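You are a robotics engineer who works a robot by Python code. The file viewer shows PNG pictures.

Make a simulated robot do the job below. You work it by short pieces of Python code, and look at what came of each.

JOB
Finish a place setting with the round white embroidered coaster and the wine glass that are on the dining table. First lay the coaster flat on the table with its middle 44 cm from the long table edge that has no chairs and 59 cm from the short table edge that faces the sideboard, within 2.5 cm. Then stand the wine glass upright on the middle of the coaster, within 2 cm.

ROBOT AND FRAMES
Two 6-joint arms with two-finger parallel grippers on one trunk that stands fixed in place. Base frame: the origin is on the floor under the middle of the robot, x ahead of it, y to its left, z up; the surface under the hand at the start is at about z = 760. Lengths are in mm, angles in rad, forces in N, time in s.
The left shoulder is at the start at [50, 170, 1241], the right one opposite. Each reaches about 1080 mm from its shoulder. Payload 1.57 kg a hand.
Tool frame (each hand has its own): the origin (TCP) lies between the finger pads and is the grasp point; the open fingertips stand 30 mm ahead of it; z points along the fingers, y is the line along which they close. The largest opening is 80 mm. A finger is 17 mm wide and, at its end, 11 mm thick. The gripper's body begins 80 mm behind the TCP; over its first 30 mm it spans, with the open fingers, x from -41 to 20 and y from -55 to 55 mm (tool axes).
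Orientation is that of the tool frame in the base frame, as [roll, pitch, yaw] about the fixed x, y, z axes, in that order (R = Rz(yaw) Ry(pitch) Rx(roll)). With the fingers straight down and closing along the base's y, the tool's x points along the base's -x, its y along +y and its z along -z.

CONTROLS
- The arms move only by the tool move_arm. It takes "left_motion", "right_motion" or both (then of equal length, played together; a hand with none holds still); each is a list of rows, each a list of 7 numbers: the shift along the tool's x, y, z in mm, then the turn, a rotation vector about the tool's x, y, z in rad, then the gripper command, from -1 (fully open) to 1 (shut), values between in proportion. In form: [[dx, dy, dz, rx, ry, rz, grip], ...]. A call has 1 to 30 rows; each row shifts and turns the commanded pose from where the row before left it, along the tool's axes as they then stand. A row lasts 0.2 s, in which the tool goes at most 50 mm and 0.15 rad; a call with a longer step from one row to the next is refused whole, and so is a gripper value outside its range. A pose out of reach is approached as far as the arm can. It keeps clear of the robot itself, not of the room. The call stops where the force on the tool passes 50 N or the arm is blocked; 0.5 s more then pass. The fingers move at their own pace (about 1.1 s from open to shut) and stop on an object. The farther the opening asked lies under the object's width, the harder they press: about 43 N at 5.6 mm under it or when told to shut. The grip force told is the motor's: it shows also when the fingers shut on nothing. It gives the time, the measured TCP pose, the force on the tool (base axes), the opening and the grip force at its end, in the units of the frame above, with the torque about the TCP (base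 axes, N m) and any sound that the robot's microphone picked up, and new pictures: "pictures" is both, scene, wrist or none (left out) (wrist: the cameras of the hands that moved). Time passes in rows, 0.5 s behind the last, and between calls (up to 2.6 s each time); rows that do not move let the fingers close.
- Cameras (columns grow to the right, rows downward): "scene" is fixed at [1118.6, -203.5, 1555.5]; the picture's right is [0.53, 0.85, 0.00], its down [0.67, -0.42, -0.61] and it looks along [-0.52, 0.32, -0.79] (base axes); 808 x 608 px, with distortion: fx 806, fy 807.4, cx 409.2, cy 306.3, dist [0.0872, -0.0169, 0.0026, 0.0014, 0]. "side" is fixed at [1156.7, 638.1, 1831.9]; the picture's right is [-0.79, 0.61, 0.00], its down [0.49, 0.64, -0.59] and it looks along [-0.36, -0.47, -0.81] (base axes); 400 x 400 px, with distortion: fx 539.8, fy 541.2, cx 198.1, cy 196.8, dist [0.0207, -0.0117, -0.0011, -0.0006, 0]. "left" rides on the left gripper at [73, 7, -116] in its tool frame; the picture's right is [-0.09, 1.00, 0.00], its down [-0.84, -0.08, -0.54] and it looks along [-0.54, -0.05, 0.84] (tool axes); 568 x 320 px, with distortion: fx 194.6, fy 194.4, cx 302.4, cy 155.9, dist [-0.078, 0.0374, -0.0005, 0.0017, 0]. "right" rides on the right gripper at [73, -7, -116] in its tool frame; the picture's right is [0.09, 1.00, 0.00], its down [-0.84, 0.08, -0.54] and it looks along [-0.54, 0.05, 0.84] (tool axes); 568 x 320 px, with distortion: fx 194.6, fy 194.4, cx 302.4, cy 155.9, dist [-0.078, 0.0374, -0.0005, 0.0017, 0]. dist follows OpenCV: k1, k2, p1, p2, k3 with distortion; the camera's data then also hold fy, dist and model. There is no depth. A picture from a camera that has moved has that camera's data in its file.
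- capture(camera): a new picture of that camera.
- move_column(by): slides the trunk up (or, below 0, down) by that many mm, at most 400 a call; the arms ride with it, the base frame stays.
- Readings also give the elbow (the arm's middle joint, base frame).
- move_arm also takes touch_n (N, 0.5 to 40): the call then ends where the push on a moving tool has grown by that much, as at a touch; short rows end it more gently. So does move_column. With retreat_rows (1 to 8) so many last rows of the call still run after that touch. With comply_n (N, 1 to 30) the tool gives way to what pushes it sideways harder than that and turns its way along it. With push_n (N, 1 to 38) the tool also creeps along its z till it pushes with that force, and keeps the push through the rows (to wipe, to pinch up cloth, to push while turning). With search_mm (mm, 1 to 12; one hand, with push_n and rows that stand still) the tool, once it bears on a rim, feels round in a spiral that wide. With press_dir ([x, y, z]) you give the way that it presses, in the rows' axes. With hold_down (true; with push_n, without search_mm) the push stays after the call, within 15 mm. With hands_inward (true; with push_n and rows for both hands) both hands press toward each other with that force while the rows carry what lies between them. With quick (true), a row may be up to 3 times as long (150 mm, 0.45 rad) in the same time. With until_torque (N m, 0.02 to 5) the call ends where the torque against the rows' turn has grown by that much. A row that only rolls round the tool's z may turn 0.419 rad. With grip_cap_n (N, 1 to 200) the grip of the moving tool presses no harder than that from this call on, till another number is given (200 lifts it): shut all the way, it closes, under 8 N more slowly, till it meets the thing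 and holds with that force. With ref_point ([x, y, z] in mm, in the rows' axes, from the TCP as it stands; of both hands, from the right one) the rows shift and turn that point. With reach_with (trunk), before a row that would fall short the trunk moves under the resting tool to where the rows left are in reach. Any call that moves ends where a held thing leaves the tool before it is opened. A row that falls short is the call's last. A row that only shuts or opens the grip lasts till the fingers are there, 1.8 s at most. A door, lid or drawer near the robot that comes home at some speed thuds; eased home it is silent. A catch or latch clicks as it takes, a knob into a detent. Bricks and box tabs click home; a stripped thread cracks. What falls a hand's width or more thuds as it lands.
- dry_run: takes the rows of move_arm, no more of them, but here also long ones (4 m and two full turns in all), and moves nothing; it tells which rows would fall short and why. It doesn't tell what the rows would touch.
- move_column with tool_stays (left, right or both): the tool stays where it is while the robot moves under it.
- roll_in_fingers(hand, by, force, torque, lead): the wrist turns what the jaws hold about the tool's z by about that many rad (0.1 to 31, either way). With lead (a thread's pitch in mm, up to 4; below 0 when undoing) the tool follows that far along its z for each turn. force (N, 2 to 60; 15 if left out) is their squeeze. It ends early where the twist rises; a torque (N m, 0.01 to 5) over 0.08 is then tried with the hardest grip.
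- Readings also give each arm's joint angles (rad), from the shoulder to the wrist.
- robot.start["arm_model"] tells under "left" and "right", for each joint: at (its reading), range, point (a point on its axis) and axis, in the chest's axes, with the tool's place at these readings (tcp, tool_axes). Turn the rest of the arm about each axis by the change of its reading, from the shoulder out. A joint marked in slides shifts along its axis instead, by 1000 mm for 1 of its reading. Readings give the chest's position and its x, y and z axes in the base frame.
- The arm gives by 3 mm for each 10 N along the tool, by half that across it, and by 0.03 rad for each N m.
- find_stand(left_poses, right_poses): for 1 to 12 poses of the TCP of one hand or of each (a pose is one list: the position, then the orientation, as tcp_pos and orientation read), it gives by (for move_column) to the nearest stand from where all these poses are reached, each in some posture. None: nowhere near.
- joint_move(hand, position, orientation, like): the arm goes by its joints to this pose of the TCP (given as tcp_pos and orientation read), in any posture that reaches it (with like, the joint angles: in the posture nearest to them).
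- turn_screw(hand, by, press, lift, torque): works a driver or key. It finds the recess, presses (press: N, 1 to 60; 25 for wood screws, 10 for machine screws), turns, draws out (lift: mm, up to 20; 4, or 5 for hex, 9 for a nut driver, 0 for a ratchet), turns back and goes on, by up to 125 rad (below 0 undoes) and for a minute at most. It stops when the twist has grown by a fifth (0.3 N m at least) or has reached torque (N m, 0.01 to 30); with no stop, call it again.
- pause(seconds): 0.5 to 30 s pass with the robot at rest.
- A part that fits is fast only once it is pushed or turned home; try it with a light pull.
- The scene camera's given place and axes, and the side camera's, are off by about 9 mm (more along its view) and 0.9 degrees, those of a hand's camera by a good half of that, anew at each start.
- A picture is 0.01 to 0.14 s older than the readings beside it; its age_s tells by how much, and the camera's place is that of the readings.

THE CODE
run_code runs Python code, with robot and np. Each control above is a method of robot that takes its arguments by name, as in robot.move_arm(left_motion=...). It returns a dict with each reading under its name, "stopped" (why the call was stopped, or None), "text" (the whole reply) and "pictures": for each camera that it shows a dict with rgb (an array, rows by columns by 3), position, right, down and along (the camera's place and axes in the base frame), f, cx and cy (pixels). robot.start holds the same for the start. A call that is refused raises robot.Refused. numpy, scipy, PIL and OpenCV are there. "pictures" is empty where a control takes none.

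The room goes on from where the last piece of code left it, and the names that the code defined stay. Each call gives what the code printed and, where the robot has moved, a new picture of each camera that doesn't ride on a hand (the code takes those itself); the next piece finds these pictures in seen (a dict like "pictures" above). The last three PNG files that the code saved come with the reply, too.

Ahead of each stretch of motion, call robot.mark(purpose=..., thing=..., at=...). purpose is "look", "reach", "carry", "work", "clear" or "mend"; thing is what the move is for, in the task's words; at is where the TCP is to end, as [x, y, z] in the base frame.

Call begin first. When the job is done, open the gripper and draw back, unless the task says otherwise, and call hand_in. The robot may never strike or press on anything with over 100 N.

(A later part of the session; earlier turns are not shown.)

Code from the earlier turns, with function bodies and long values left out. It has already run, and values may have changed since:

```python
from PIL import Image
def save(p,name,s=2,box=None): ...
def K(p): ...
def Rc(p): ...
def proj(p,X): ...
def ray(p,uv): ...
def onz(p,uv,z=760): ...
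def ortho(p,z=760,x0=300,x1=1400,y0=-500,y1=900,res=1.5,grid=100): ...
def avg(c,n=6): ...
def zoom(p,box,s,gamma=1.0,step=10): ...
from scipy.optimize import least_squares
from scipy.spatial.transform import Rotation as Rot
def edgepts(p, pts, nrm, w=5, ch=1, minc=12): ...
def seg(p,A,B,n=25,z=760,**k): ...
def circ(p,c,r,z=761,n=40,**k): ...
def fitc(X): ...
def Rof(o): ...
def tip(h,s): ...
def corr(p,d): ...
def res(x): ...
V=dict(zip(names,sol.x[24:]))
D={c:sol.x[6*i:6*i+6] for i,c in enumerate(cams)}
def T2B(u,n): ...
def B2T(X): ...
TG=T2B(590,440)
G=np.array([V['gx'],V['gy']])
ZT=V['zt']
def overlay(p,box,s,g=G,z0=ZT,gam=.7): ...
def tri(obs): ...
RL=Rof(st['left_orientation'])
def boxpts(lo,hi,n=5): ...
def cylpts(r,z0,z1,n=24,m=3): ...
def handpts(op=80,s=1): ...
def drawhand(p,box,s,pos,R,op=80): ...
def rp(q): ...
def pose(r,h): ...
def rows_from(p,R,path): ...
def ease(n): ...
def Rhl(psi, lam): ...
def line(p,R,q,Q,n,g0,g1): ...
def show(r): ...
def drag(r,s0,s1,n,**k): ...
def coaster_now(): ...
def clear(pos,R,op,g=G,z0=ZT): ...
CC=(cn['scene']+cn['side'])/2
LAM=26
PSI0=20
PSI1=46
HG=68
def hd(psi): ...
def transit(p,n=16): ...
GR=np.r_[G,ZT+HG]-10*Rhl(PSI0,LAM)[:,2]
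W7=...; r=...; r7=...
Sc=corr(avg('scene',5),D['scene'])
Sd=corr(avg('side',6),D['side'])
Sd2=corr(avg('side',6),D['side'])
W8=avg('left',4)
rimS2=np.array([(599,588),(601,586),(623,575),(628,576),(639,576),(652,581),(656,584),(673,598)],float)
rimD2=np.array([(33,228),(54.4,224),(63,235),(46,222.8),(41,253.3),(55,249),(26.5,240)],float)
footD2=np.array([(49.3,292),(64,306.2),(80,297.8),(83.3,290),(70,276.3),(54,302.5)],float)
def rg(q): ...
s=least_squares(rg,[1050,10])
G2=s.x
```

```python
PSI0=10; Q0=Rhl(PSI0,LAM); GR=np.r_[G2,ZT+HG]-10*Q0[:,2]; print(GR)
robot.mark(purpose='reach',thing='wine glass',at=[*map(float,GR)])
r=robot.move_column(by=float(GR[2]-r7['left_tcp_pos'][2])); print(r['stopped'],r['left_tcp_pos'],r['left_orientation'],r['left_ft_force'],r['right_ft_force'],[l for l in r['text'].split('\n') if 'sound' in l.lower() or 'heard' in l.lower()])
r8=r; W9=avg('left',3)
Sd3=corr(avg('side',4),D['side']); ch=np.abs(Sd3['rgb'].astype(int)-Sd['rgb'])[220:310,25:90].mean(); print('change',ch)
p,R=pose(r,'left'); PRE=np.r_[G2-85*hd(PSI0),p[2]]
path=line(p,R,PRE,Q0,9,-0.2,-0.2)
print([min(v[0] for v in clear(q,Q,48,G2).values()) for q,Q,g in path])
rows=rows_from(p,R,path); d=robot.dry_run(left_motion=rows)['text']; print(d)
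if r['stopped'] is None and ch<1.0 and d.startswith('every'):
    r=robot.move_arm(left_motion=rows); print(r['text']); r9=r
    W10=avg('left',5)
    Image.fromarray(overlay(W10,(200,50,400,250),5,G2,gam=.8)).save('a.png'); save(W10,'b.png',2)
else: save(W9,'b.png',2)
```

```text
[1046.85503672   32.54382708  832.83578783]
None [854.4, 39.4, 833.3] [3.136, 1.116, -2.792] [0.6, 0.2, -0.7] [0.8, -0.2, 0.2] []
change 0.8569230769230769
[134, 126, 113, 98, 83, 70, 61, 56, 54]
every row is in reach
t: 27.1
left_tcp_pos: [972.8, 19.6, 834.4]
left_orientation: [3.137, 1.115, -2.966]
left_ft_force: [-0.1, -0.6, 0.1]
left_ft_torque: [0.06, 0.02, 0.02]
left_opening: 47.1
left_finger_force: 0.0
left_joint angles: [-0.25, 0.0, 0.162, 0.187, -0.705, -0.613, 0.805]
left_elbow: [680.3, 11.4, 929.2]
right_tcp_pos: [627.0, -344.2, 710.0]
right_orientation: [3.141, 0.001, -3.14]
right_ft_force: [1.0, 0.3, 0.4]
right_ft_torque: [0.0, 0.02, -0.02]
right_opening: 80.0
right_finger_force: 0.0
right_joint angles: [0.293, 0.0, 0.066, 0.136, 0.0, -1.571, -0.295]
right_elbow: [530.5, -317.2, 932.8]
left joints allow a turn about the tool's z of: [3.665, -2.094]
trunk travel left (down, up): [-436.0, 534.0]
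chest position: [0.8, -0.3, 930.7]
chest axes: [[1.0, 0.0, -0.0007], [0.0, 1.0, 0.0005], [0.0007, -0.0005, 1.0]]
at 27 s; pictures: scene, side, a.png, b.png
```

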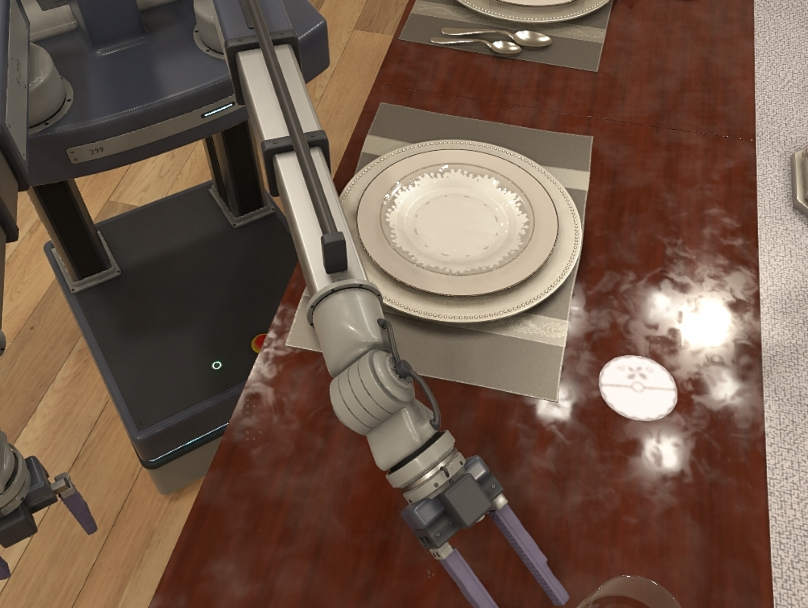

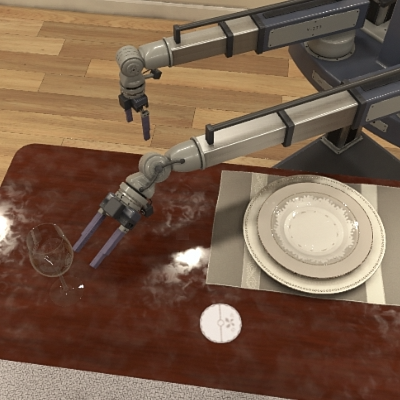

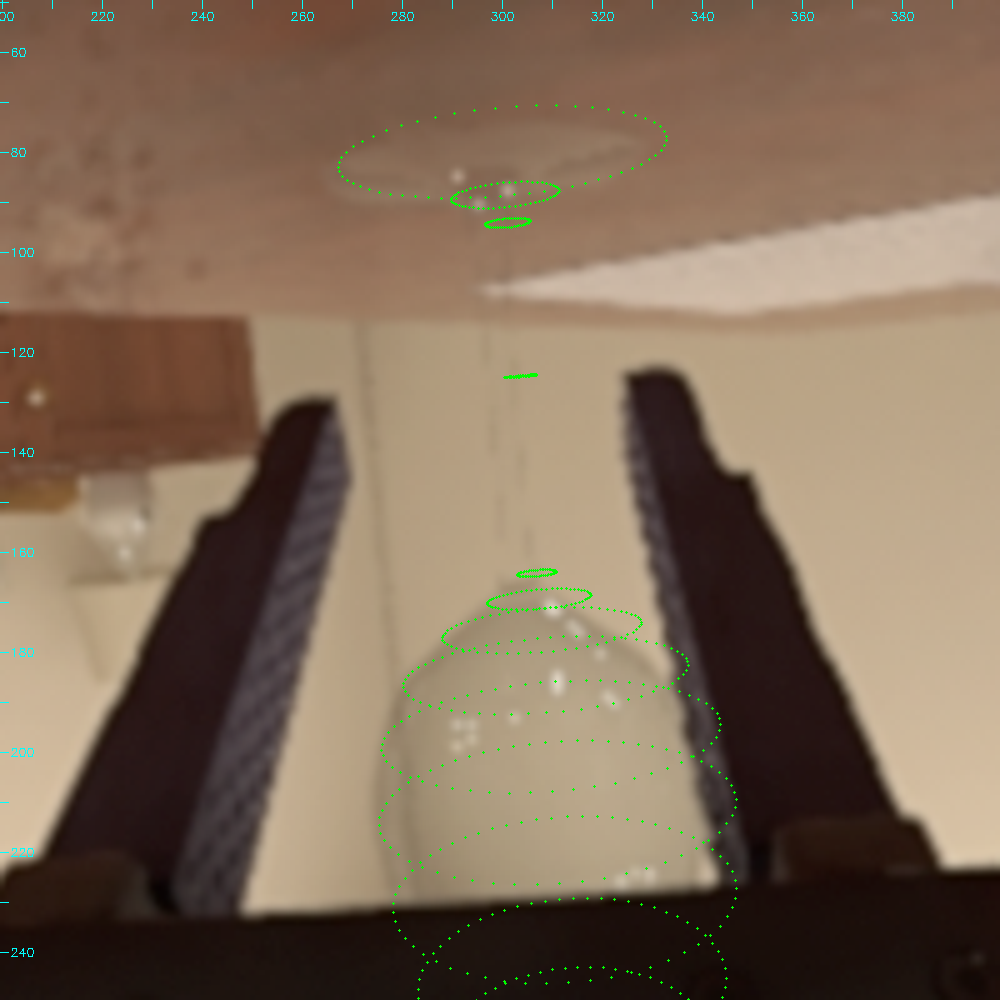

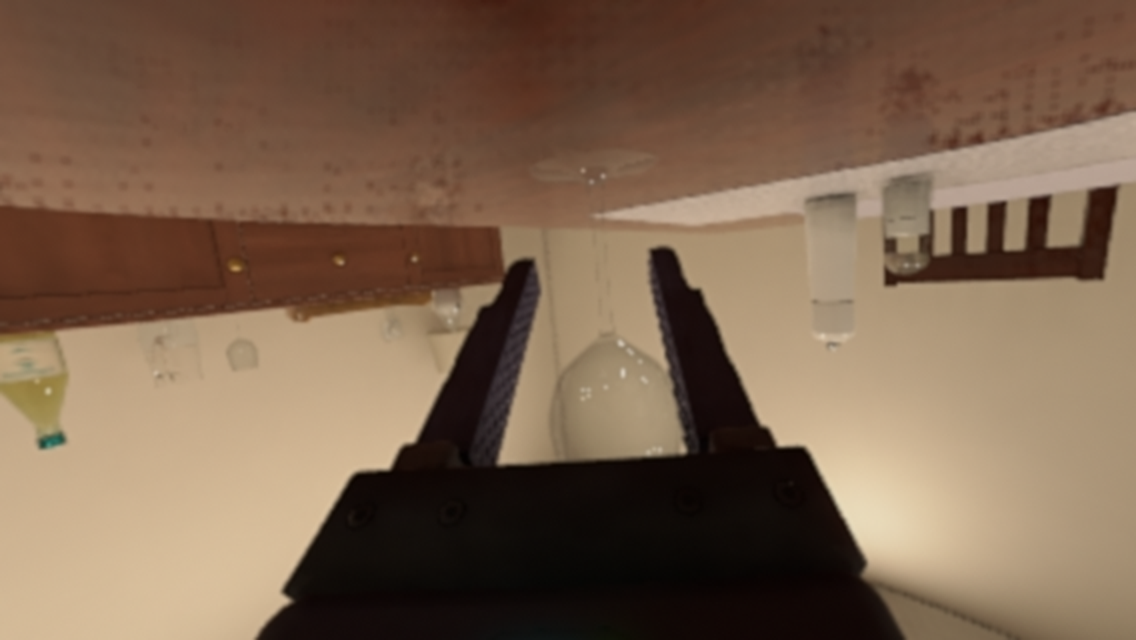

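```python
dL=np.r_[RL.T@D['left'][:3],RL.T@D['left'][3:]]
def hcorr(p,r):
    R=pose(r,'left')[1]; return corr(p,np.r_[R@dL[:3],R@dL[3:]])
p,R=pose(r9,'left')
for nm,W in(('raw',W10),('corr',hcorr(W10,r9))):
    print(nm,'tips',proj(W,p+np.array([[7,-23.6,30],[7,23.6,30]])@R.T).round(1))
    for uv in[(300.2,123),(301.2,140),(302.6,157)]:
        d=ray(W,uv)[0]; t=((G2-W['position'][:2])@hd(PSI0))/(d[:2]@hd(PSI0)); X=W['position']+t*d
        print('   lateral',((X[:2]-G2)@hd(PSI0+90)).round(1),'h',(X[2]-ZT).round(1))
Sd4=corr(avg('side',5),D['side'])
Image.fromarray(drawhand(Sd4,(20,160,170,320),6,p,R,47)).save('a.png')
Image.fromarray(overlay(hcorr(W10,r9),(200,50,400,250),5,G2,gam=.8)).save('b.png')
```

```text
raw tips [[273.6 129.8]
 [330.9 124.9]]
   lateral -3.7 h 47.7
   lateral -4.2 h 66.8
   lateral -4.2 h 86.4
corr tips [[271.2 129.7]
 [326.1 125. ]]
   lateral -0.1 h 47.8
   lateral -0.6 h 67.5
   lateral -0.7 h 87.7
at 27 s; pictures: a.png, b.png
```

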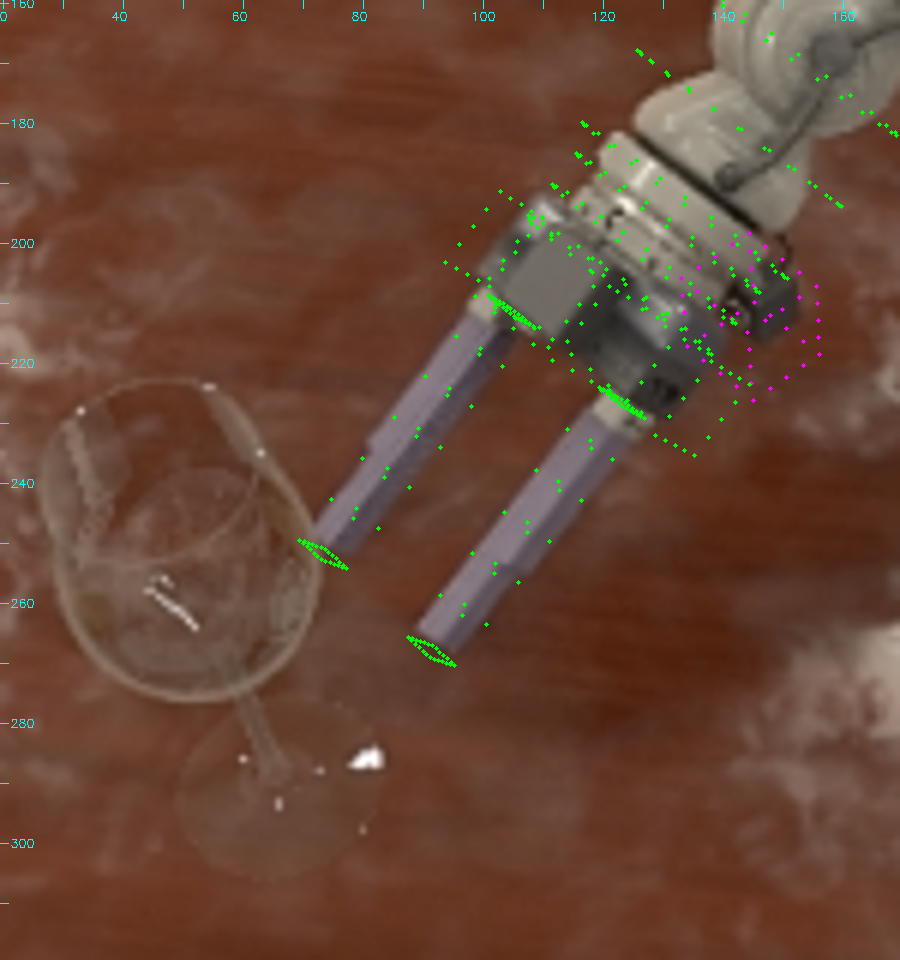

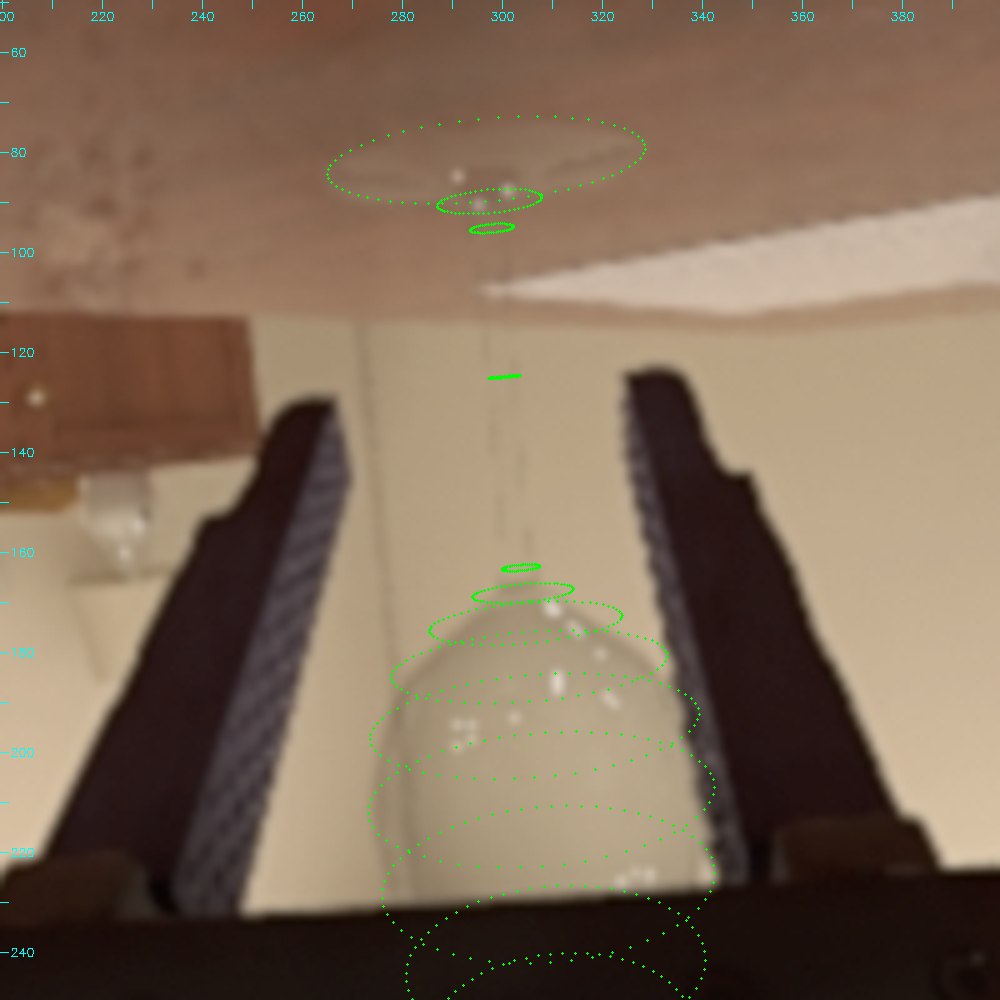

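```python
p,R=pose(r9,'left'); GR=np.r_[G2-8*hd(PSI0)+0.5*hd(PSI0+90),p[2]]
path=line(p,R,GR,Q0,7,-0.2,0.2); print(clear(GR,Q0,32,G2))
r=robot.move_arm(left_motion=rows_from(p,R,path)); print(r['text']); r10=r
W11=hcorr(avg('left',5),r)
Image.fromarray(overlay(W11,(200,30,400,250),5,G2,gam=.8)).save('a.png')
```

```text
{'cam': (111, 35, 255), 'body': (20, 91, 314), 'rail': (36, 91, 295), 'flange': (49, 86, 288), 'link': (82, 98, 251), 'f1': (13, 53, 335), 'f2': (12, 53, 360)}
t: 28.8
left_tcp_pos: [1046.3, 32.6, 834.4]
left_orientation: [-3.14, 1.116, -2.971]
left_ft_force: [-0.3, -0.5, 0.5]
left_ft_torque: [0.01, 0.01, -0.01]
left_opening: 32.2
left_finger_force: 0.1
left_joint angles: [-0.211, 0.0, 0.197, 0.222, -0.653, -0.583, 0.744]
left_elbow: [751.9, 17.9, 931.6]
right_tcp_pos: [627.0, -344.2, 709.9]
right_orientation: [3.141, 0.001, -3.14]
right_ft_force: [0.8, -0.1, 0.4]
right_ft_torque: [0.01, -0.01, -0.02]
right_opening: 80.0
right_finger_force: 0.1
right_joint angles: [0.293, 0.0, 0.066, 0.136, 0.0, -1.571, -0.295]
right_elbow: [530.5, -317.2, 932.8]
left joints allow a turn about the tool's z of: [3.665, -2.269]
trunk travel left (down, up): [-436.0, 534.0]
chest position: [0.9, -0.2, 930.7]
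chest axes: [[1.0, 0.0, -0.0008], [0.0, 1.0, 0.0005], [0.0008, -0.0005, 1.0]]
at 29 s; pictures: scene, side, a.png
```

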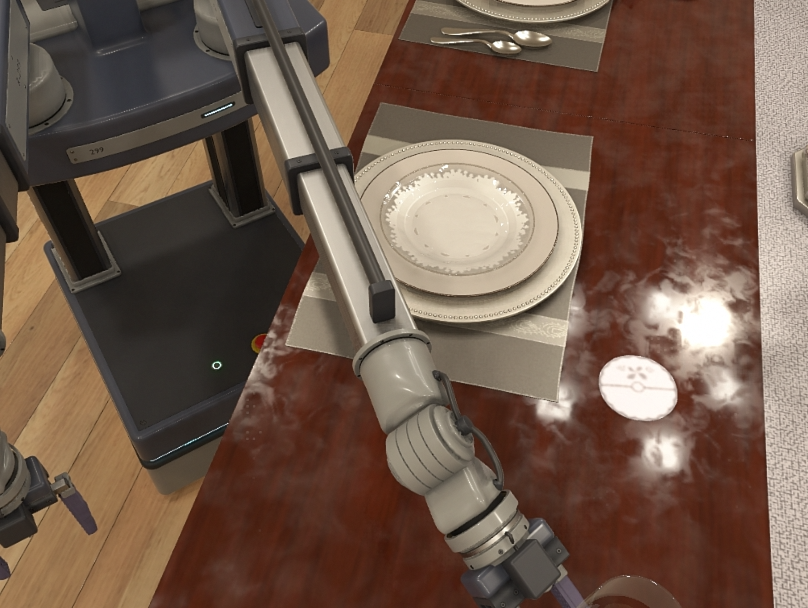

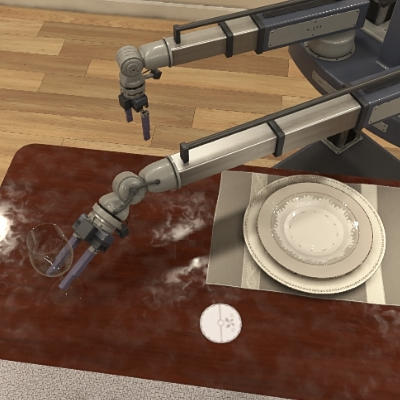

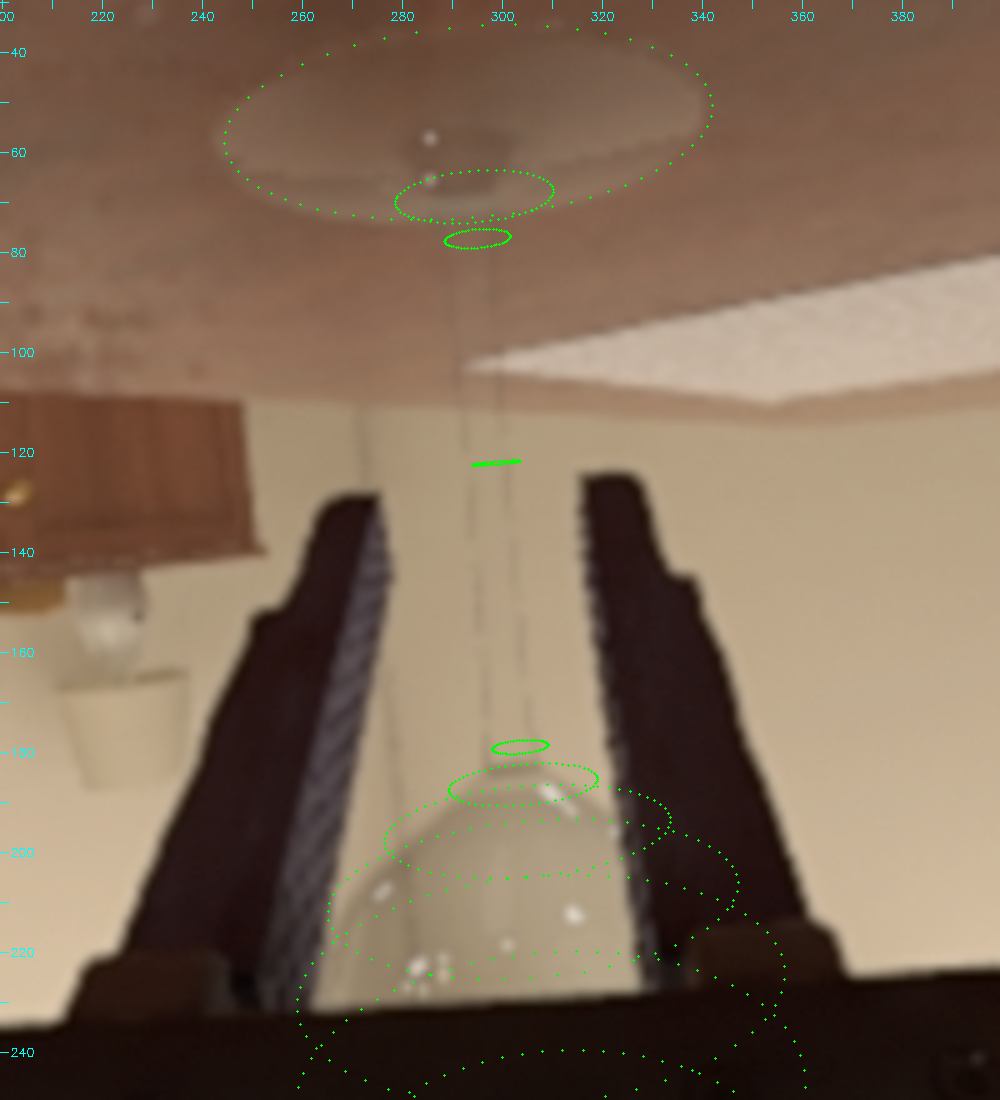

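```python
r=robot.move_arm(left_motion=[[0,0,0,0,0,0,1]],grip_cap_n=16); print(r['text']); r11=r
W12=hcorr(avg('left',3),r)
Q1=Rhl(PSI1,LAM); PLACE=np.r_[CC-9*hd(PSI1),r['left_tcp_pos'][2]+1.5]
if r['stopped'] is None and 2<r['left_opening']<10 and r['left_finger_force']>8:
    robot.mark(purpose='carry',thing='wine glass',at=[*map(float,PLACE)])
    r=robot.move_column(by=30); print(r['text']); r12=r
    W13=hcorr(avg('left',4),r)
    Image.fromarray(np.hstack([zoom(W12,(220,20,380,240),4,.8),zoom(W13,(220,20,380,240),4,.8)])).save('a.png')
else: Image.fromarray(zoom(W12,(220,20,380,240),4,.8)).save('a.png')
```

```text
t: 31.0
left_tcp_pos: [1046.3, 31.6, 833.2]
left_orientation: [3.137, 1.12, -2.974]
left_ft_force: [1.3, 0.6, 1.2]
left_mean force: [0.14, -0.07, 0.17]
left_ft_torque: [-0.04, -0.02, -0.01]
left_opening: 6.4
left_finger_force: 33.7
left_joint angles: [-0.211, 0.0, 0.197, 0.222, -0.654, -0.583, 0.744]
left_elbow: [751.9, 17.9, 931.6]
right_tcp_pos: [627.0, -344.2, 710.0]
right_orientation: [3.141, 0.001, -3.14]
right_ft_force: [-0.2, -0.4, 0.7]
right_mean force: [0.04, 0.11, -0.09]
right_ft_torque: [-0.02, 0.0, 0.0]
right_opening: 80.0
right_finger_force: 0.1
right_joint angles: [0.293, 0.0, 0.066, 0.136, 0.0, -1.571, -0.295]
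right_elbow: [530.5, -317.2, 932.8]
left joints allow a turn about the tool's z of: [3.665, -2.269]
trunk travel left (down, up): [-436.0, 534.0]
chest position: [0.8, -0.2, 930.8]
chest axes: [[1.0, 0.0, -0.0007], [0.0, 1.0, 0.0005], [0.0007, -0.0005, 1.0]]
t: 32.1
left_tcp_pos: [1045.8, 32.8, 863.2]
left_orientation: [3.134, 1.114, -2.976]
left_ft_force: [-0.5, -0.3, -1.4]
left_ft_torque: [0.0, 0.0, 0.0]
left_opening: 6.3
left_finger_force: 33.9
left_joint angles: [-0.211, 0.0, 0.197, 0.222, -0.653, -0.585, 0.74]
left_elbow: [749.8, 20.4, 961.9]
right_tcp_pos: [628.7, -345.4, 739.6]
right_orientation: [3.141, 0.001, -3.14]
right_ft_force: [0.6, -0.1, -1.1]
right_ft_torque: [-0.02, 0.01, 0.02]
right_opening: 80.0
right_finger_force: 0.2
right_joint angles: [0.293, 0.0, 0.066, 0.136, 0.0, -1.571, -0.295]
right_elbow: [531.2, -318.4, 961.8]
trunk travel left (down, up): [-466.0, 504.0]
chest position: [1.0, -0.5, 960.3]
chest axes: [[1.0, 0.0, -0.001], [0.0, 1.0, 0.0005], [0.001, -0.0005, 1.0]]
at 32 s; pictures: scene, side, a.png
```

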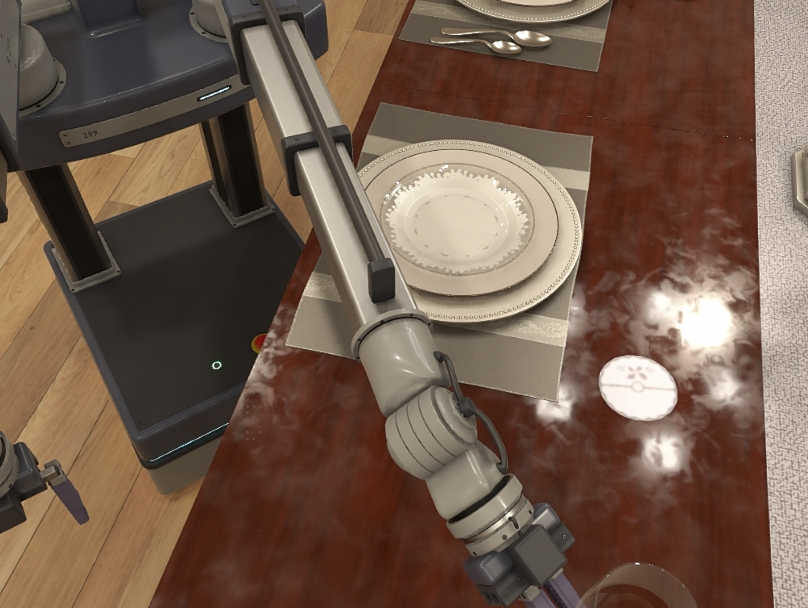

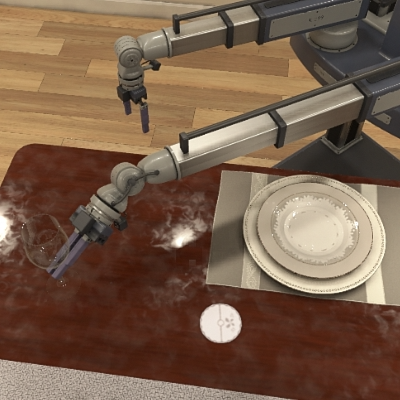

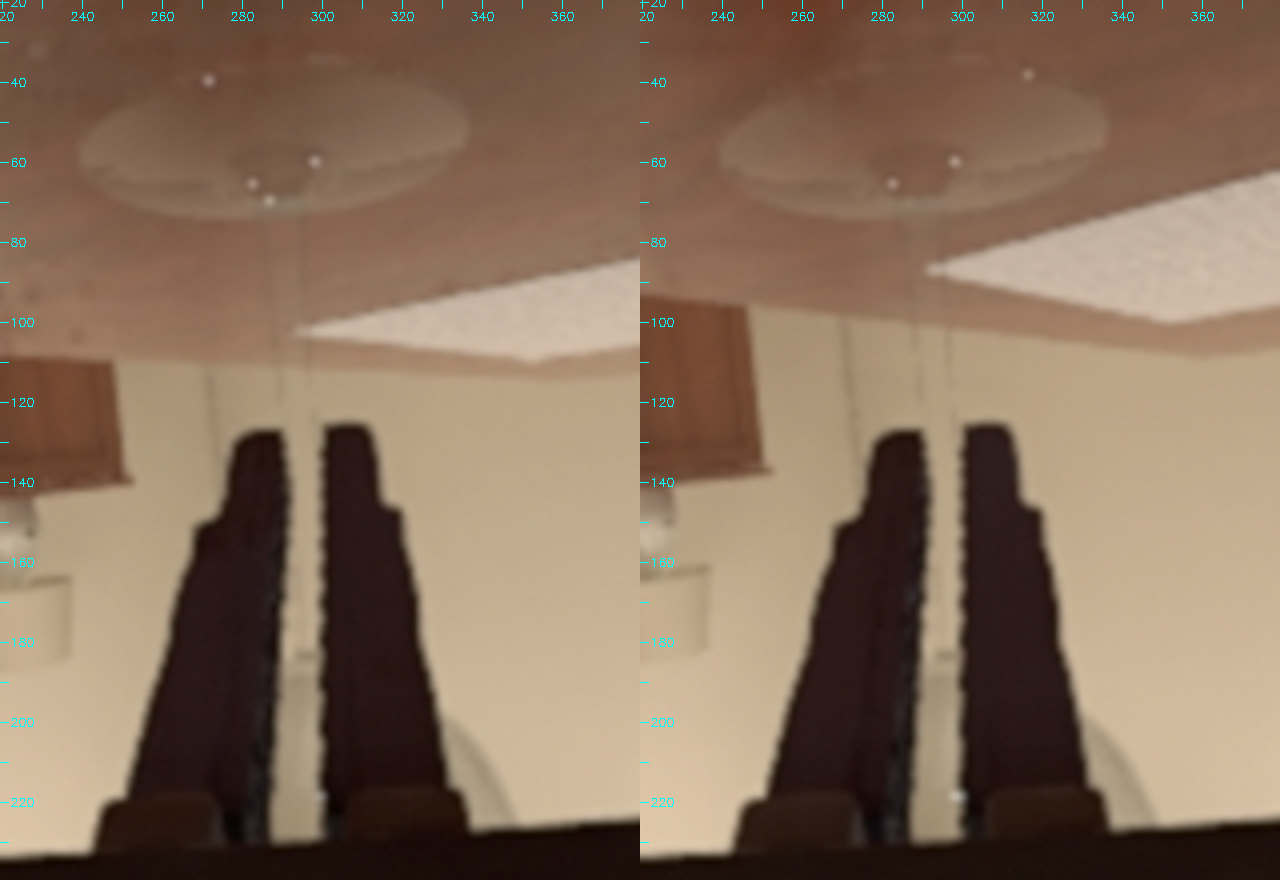

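```python
cn=coaster_now(); CC=(cn['scene']+cn['side'])/2
p,R=pose(r12,'left'); PLACE=np.r_[CC-9.5*hd(PSI1),p[2]]
path=line(p,R,PLACE,Q1,18,1,1)
print('plate clr',[min(v[2] for v in clear(q,Q,7,CC).values()) for q,Q,g in path], clear(PLACE-[0,0,29],Q1,48,CC))
rows=rows_from(p,R,path); d=robot.dry_run(left_motion=rows)['text']; print(d)
if d.startswith('every') and np.linalg.norm(CC-TG)<8:
    r=robot.move_arm(left_motion=rows); print(r['text']); r13=r
    print('rot err',Rot.from_matrix(pose(r,'left')[1]@Q1.T).as_rotvec(),PLACE)
    W14=hcorr(avg('left',4),r); Sc5=corr(avg('scene',4),D['scene']); Sd5=corr(avg('side',4),D['side'])
    Image.fromarray(zoom(W14,(200,0,400,240),4,.8)).save('a.png')
    Image.fromarray(overlay(Sc5,(570,220,770,440),5,CC,ZT+30,gam=.9)).save('b.png')
    Image.fromarray(overlay(Sd5,(170,240,270,360),7,CC,ZT+30,gam=.9)).save('c.png')
```

```text
scene [835.4 295. ] [586.5 439.5]
side [835.4 295.3] [586.7 439.8]
plate clr [255, 249, 239, 227, 211, 194, 175, 155, 136, 117, 99, 84, 72, 62, 56, 52, 50, 50] {'cam': (112, 35, 24), 'body': (22, 91, 99), 'rail': (37, 91, 84), 'flange': (51, 86, 86), 'link': (84, 98, 87), 'f1': (20, 53, 102), 'f2': (20, 53, 135)}
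every row is in reach
t: 36.2
left_tcp_pos: [830.1, 289.1, 862.9]
left_orientation: [-3.126, 1.114, -2.329]
left_ft_force: [0.4, 0.2, -2.2]
left_ft_torque: [0.0, -0.01, 0.01]
left_opening: 6.3
left_finger_force: 33.5
left_joint angles: [-0.035, 0.0, 0.11, 0.131, -0.984, -0.92, 1.196]
left_elbow: [592.5, 151.8, 960.7]
right_tcp_pos: [628.3, -344.9, 739.9]
right_orientation: [3.141, 0.001, -3.14]
right_ft_force: [0.0, 0.1, -0.2]
right_ft_torque: [0.02, -0.01, -0.01]
right_opening: 80.0
right_finger_force: 0.0
right_joint angles: [0.293, 0.0, 0.066, 0.136, 0.0, -1.571, -0.295]
right_elbow: [531.2, -318.4, 961.8]
left joints allow a turn about the tool's z of: [4.189, -1.745]
trunk travel left (down, up): [-466.0, 504.0]
chest position: [0.8, -0.3, 960.4]
chest axes: [[1.0, 0.0, -0.0007], [0.0, 1.0, 0.0002], [0.0007, -0.0002, 1.0]]
rot err [-0.00691462 -0.00287444 -0.00426313] [828.78931253 288.31691045 863.2       ]
at 36 s; pictures: scene, side, a.png, b.png, c.png
```

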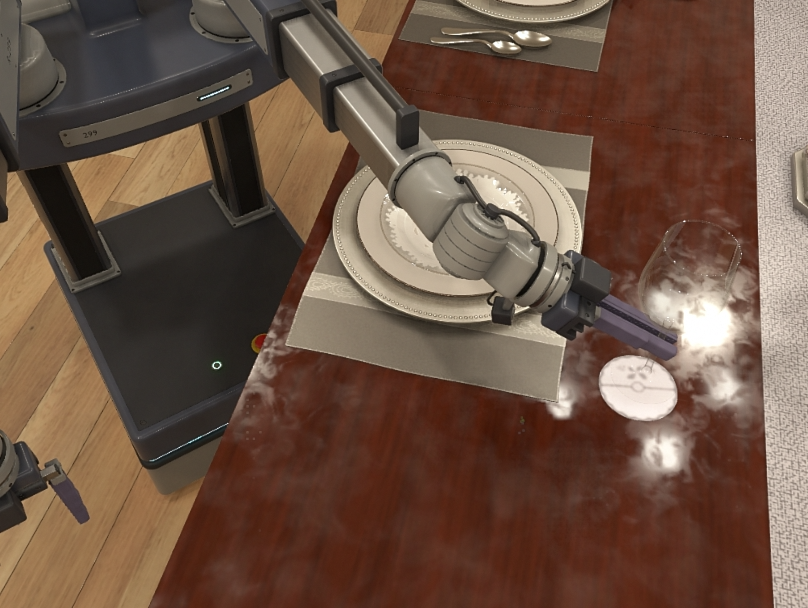

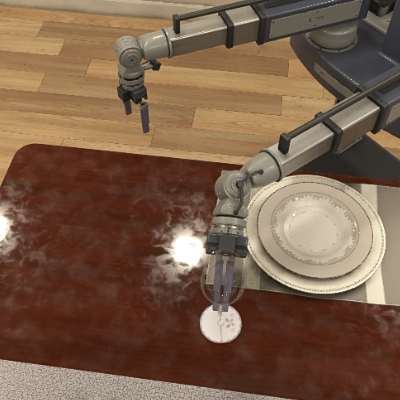

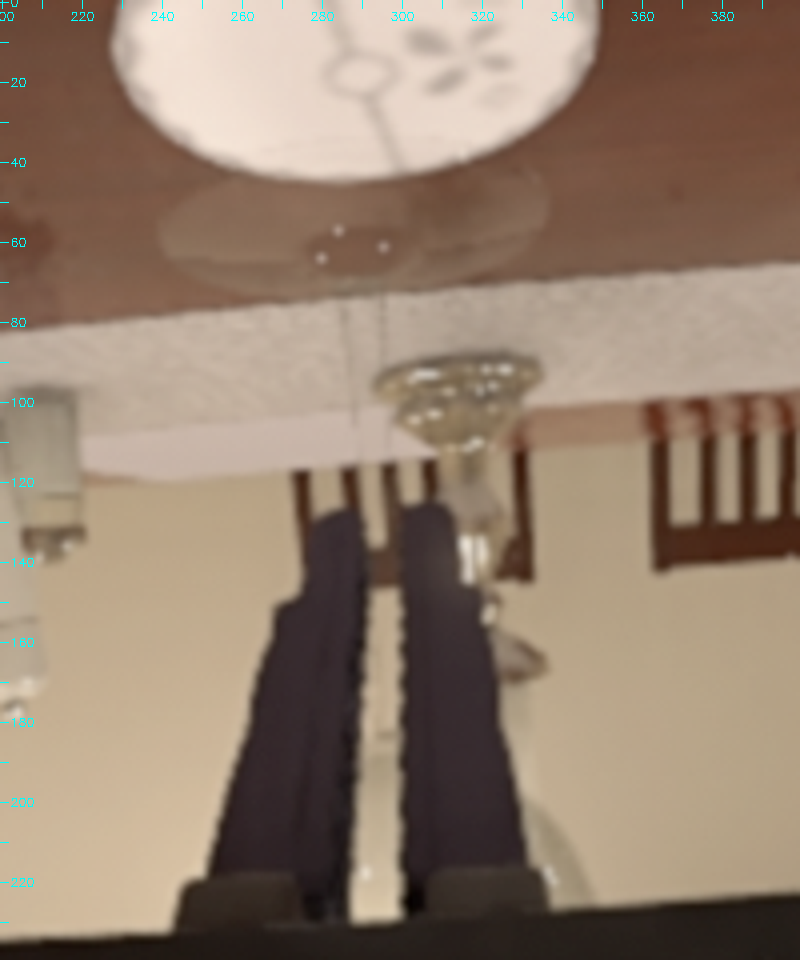

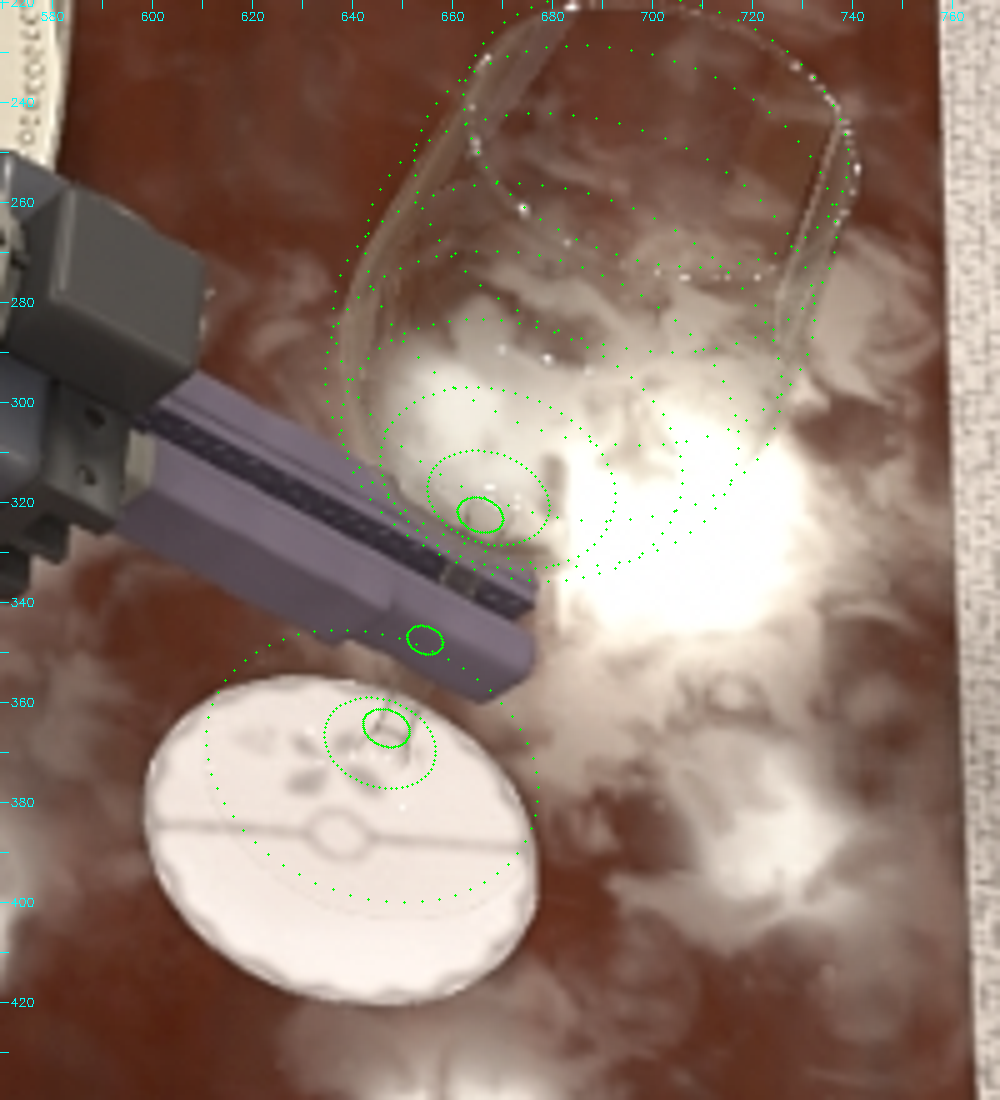

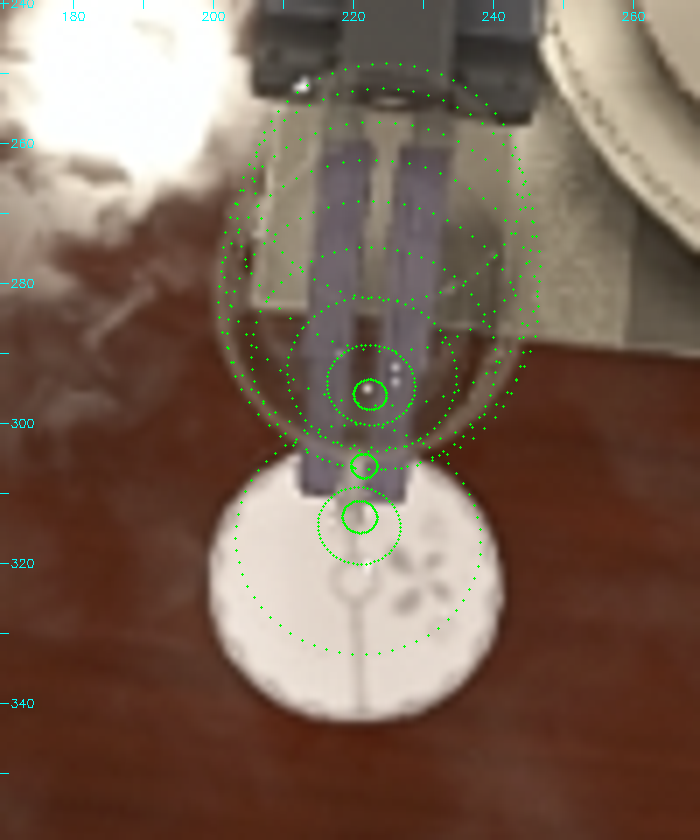

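```python
r=robot.move_column(by=-32,touch_n=2.5); print(r['text']); r14=r
W15=hcorr(avg('left',4),r); Sc6=corr(avg('scene',4),D['scene'])
Image.fromarray(zoom(W15,(200,0,400,240),4,.8)).save('a.png')
Image.fromarray(overlay(Sc6,(570,220,770,440),5,CC,ZT+1.5,gam=1.3)).save('b.png')
```

```text
t: 38.8
left_tcp_pos: [830.2, 290.4, 834.2]
left_orientation: [-3.128, 1.117, -2.33]
left_ft_force: [0.3, -0.4, -2.4]
left_ft_torque: [-0.01, 0.0, -0.02]
left_opening: 6.3
left_finger_force: 33.6
left_joint angles: [-0.033, 0.0, 0.11, 0.131, -0.986, -0.918, 1.196]
left_elbow: [592.9, 150.8, 934.9]
right_tcp_pos: [629.4, -345.1, 710.9]
right_orientation: [3.141, 0.001, -3.14]
right_ft_force: [0.0, 0.6, -0.7]
right_ft_torque: [0.01, 0.0, 0.0]
right_opening: 80.0
right_finger_force: 0.0
right_joint angles: [0.293, 0.0, 0.068, 0.136, 0.0, -1.571, -0.295]
right_elbow: [532.8, -319.9, 934.3]
trunk travel left (down, up): [-437.0, 533.0]
chest position: [2.1, 0.4, 932.1]
chest axes: [[1.0, 0.0, -0.0007], [0.0, 1.0, 0.0002], [0.0007, -0.0002, 1.0]]
stopped: the force on the tool changed by as much as was asked; the commanded pose is now the measured one
at 39 s; pictures: scene, side, a.png, b.png
```

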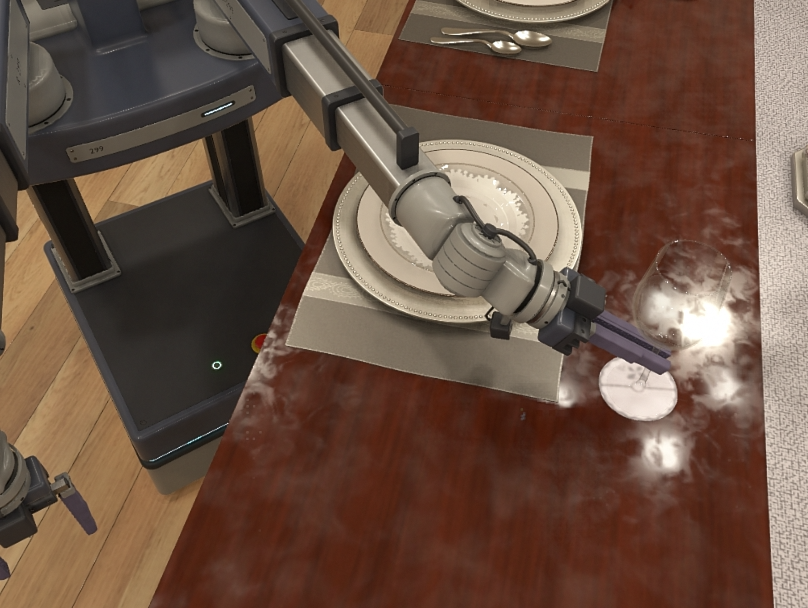

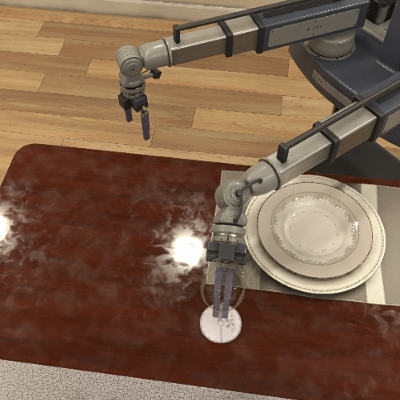

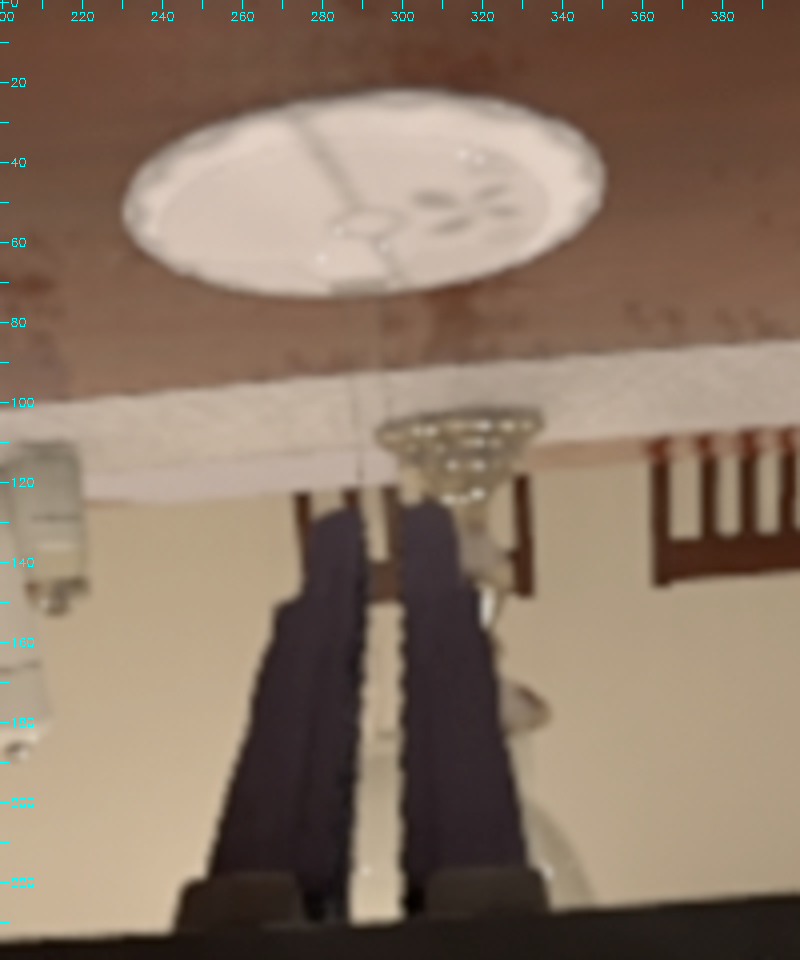

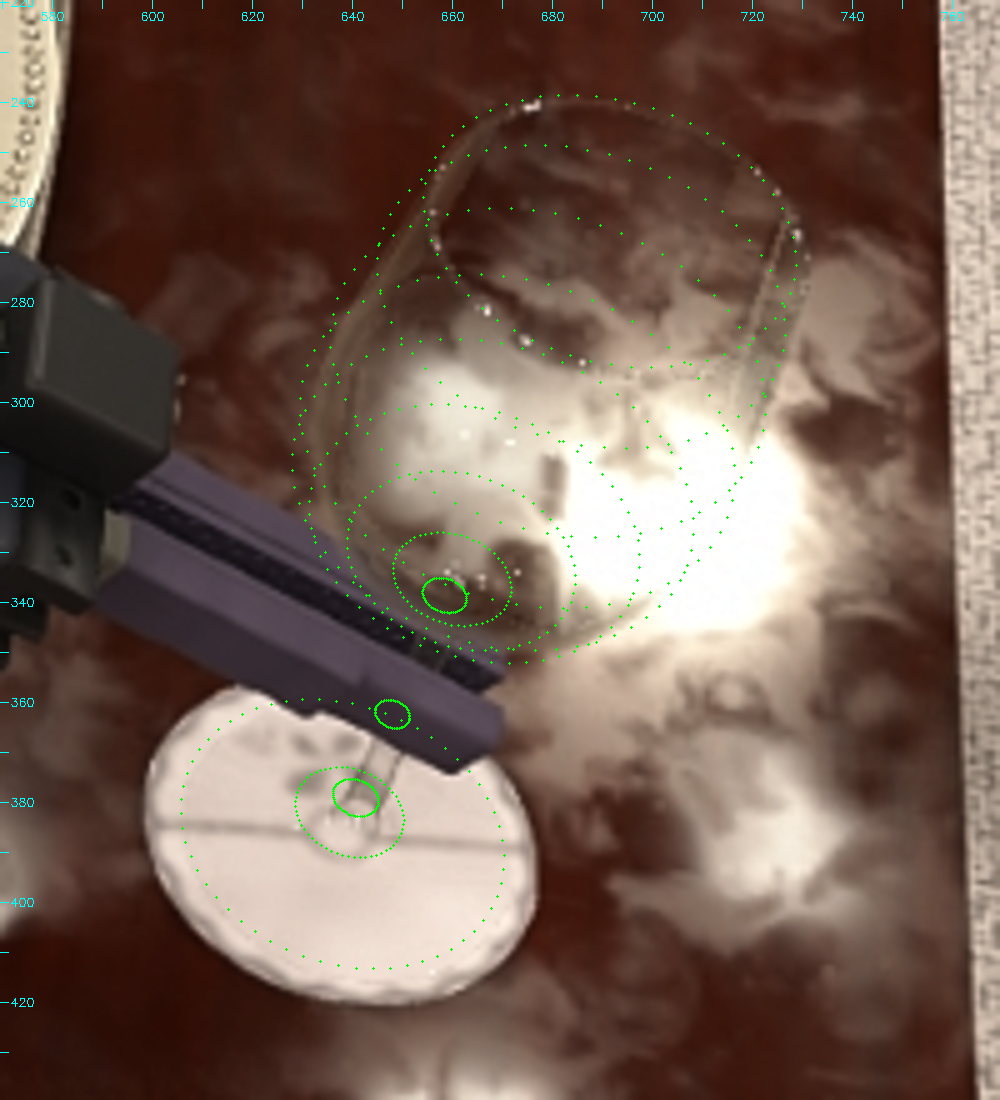

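```python
r=robot.pause(seconds=0.5); print(r['left_mean force'],r['left_tcp_pos'],r['chest position'])
if r['left_mean force'][2]<-1.0:
    r=robot.move_column(by=-1.2); print(r['stopped'],r['left_tcp_pos'],r['left_ft_force'],r['left_ft_torque'],r['chest position'])
r15=r
```

```text
[-0.32, 0.53, -1.19] [830.6, 290.2, 834.1] [2.1, 0.4, 932.1]
None [828.8, 289.6, 833.2] [0.5, 0.2, 2.7] [0.17, -0.02, -0.02] [0.4, -0.5, 931.4]
at 40 s; pictures: scene, side
```

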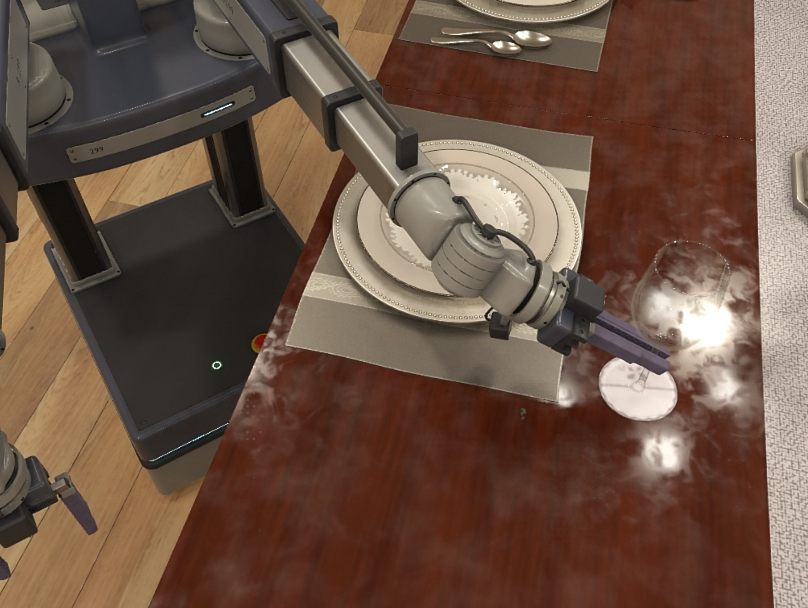

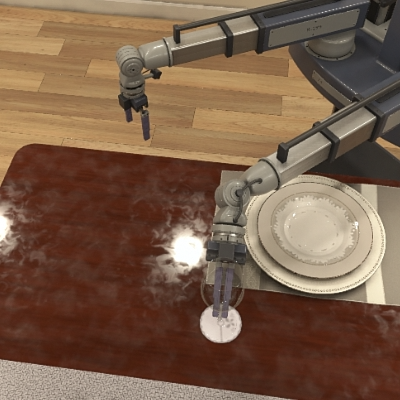

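```python
p,R=pose(r15,'left'); END=np.r_[p[:2]-125*hd(55),p[2]]
path=[(p,R,g) for g in(0.7,0.3,-0.2)]+line(p,R,END,R,9,-0.5,-1)
print([[min(v[i] for v in clear(q,Q,40*(1-g),CC).values()) for i in(0,2)] for q,Q,g in path])
rows=rows_from(p,R,path); d=robot.dry_run(left_motion=rows)['text']; print(d)
robot.mark(purpose='clear',thing='wine glass',at=[float(END[0]),float(END[1]),float(END[2]+120)])
r=robot.move_arm(left_motion=rows[:3]); print(r['stopped'],r['left_opening'],r['left_ft_force'],r['left_tcp_pos'])
if r['stopped'] is None and r['left_opening']>30 and d.startswith('every'):
    r=robot.move_arm(left_motion=rows[3:]); print(r['text']); r16=r
    W16=hcorr(avg('left',4),r); Image.fromarray(overlay(W16,(200,40,400,240),4,CC,ZT+1.5,gam=.8)).save('a.png')
```

```text
[[2, 23], [9, 23], [19, 23], [25, 22], [26, 21], [26, 20], [35, 19], [52, 20], [65, 23], [76, 26], [84, 29], [86, 30]]
every row is in reach
None 47.5 [-0.6, 0.1, -0.8] [829.0, 289.8, 832.9]
t: 43.9
left_tcp_pos: [757.5, 186.5, 833.8]
left_orientation: [-3.128, 1.115, -2.333]
left_ft_force: [0.4, 0.1, -0.3]
left_ft_torque: [-0.01, 0.03, 0.03]
left_opening: 79.1
left_finger_force: 0.1
left_joint angles: [-0.215, 0.0, 0.08, 0.101, -1.047, -1.072, 1.309]
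left_elbow: [522.0, 69.8, 932.5]
right_tcp_pos: [628.2, -345.0, 709.7]
right_orientation: [3.141, 0.001, -3.14]
right_ft_force: [0.5, -0.5, -0.7]
right_ft_torque: [0.01, -0.03, 0.01]
right_opening: 80.0
right_finger_force: 0.0
right_joint angles: [0.293, 0.0, 0.068, 0.136, 0.0, -1.571, -0.293]
right_elbow: [532.0, -314.9, 930.4]
left joints allow a turn about the tool's z of: [4.189, -1.571]
trunk travel left (down, up): [-437.0, 533.0]
chest position: [0.4, -0.6, 931.4]
chest axes: [[1.0, 0.0, -0.0005], [0.0, 1.0, 0.0004], [0.0005, -0.0004, 1.0]]
at 44 s; pictures: scene, side, a.png
```

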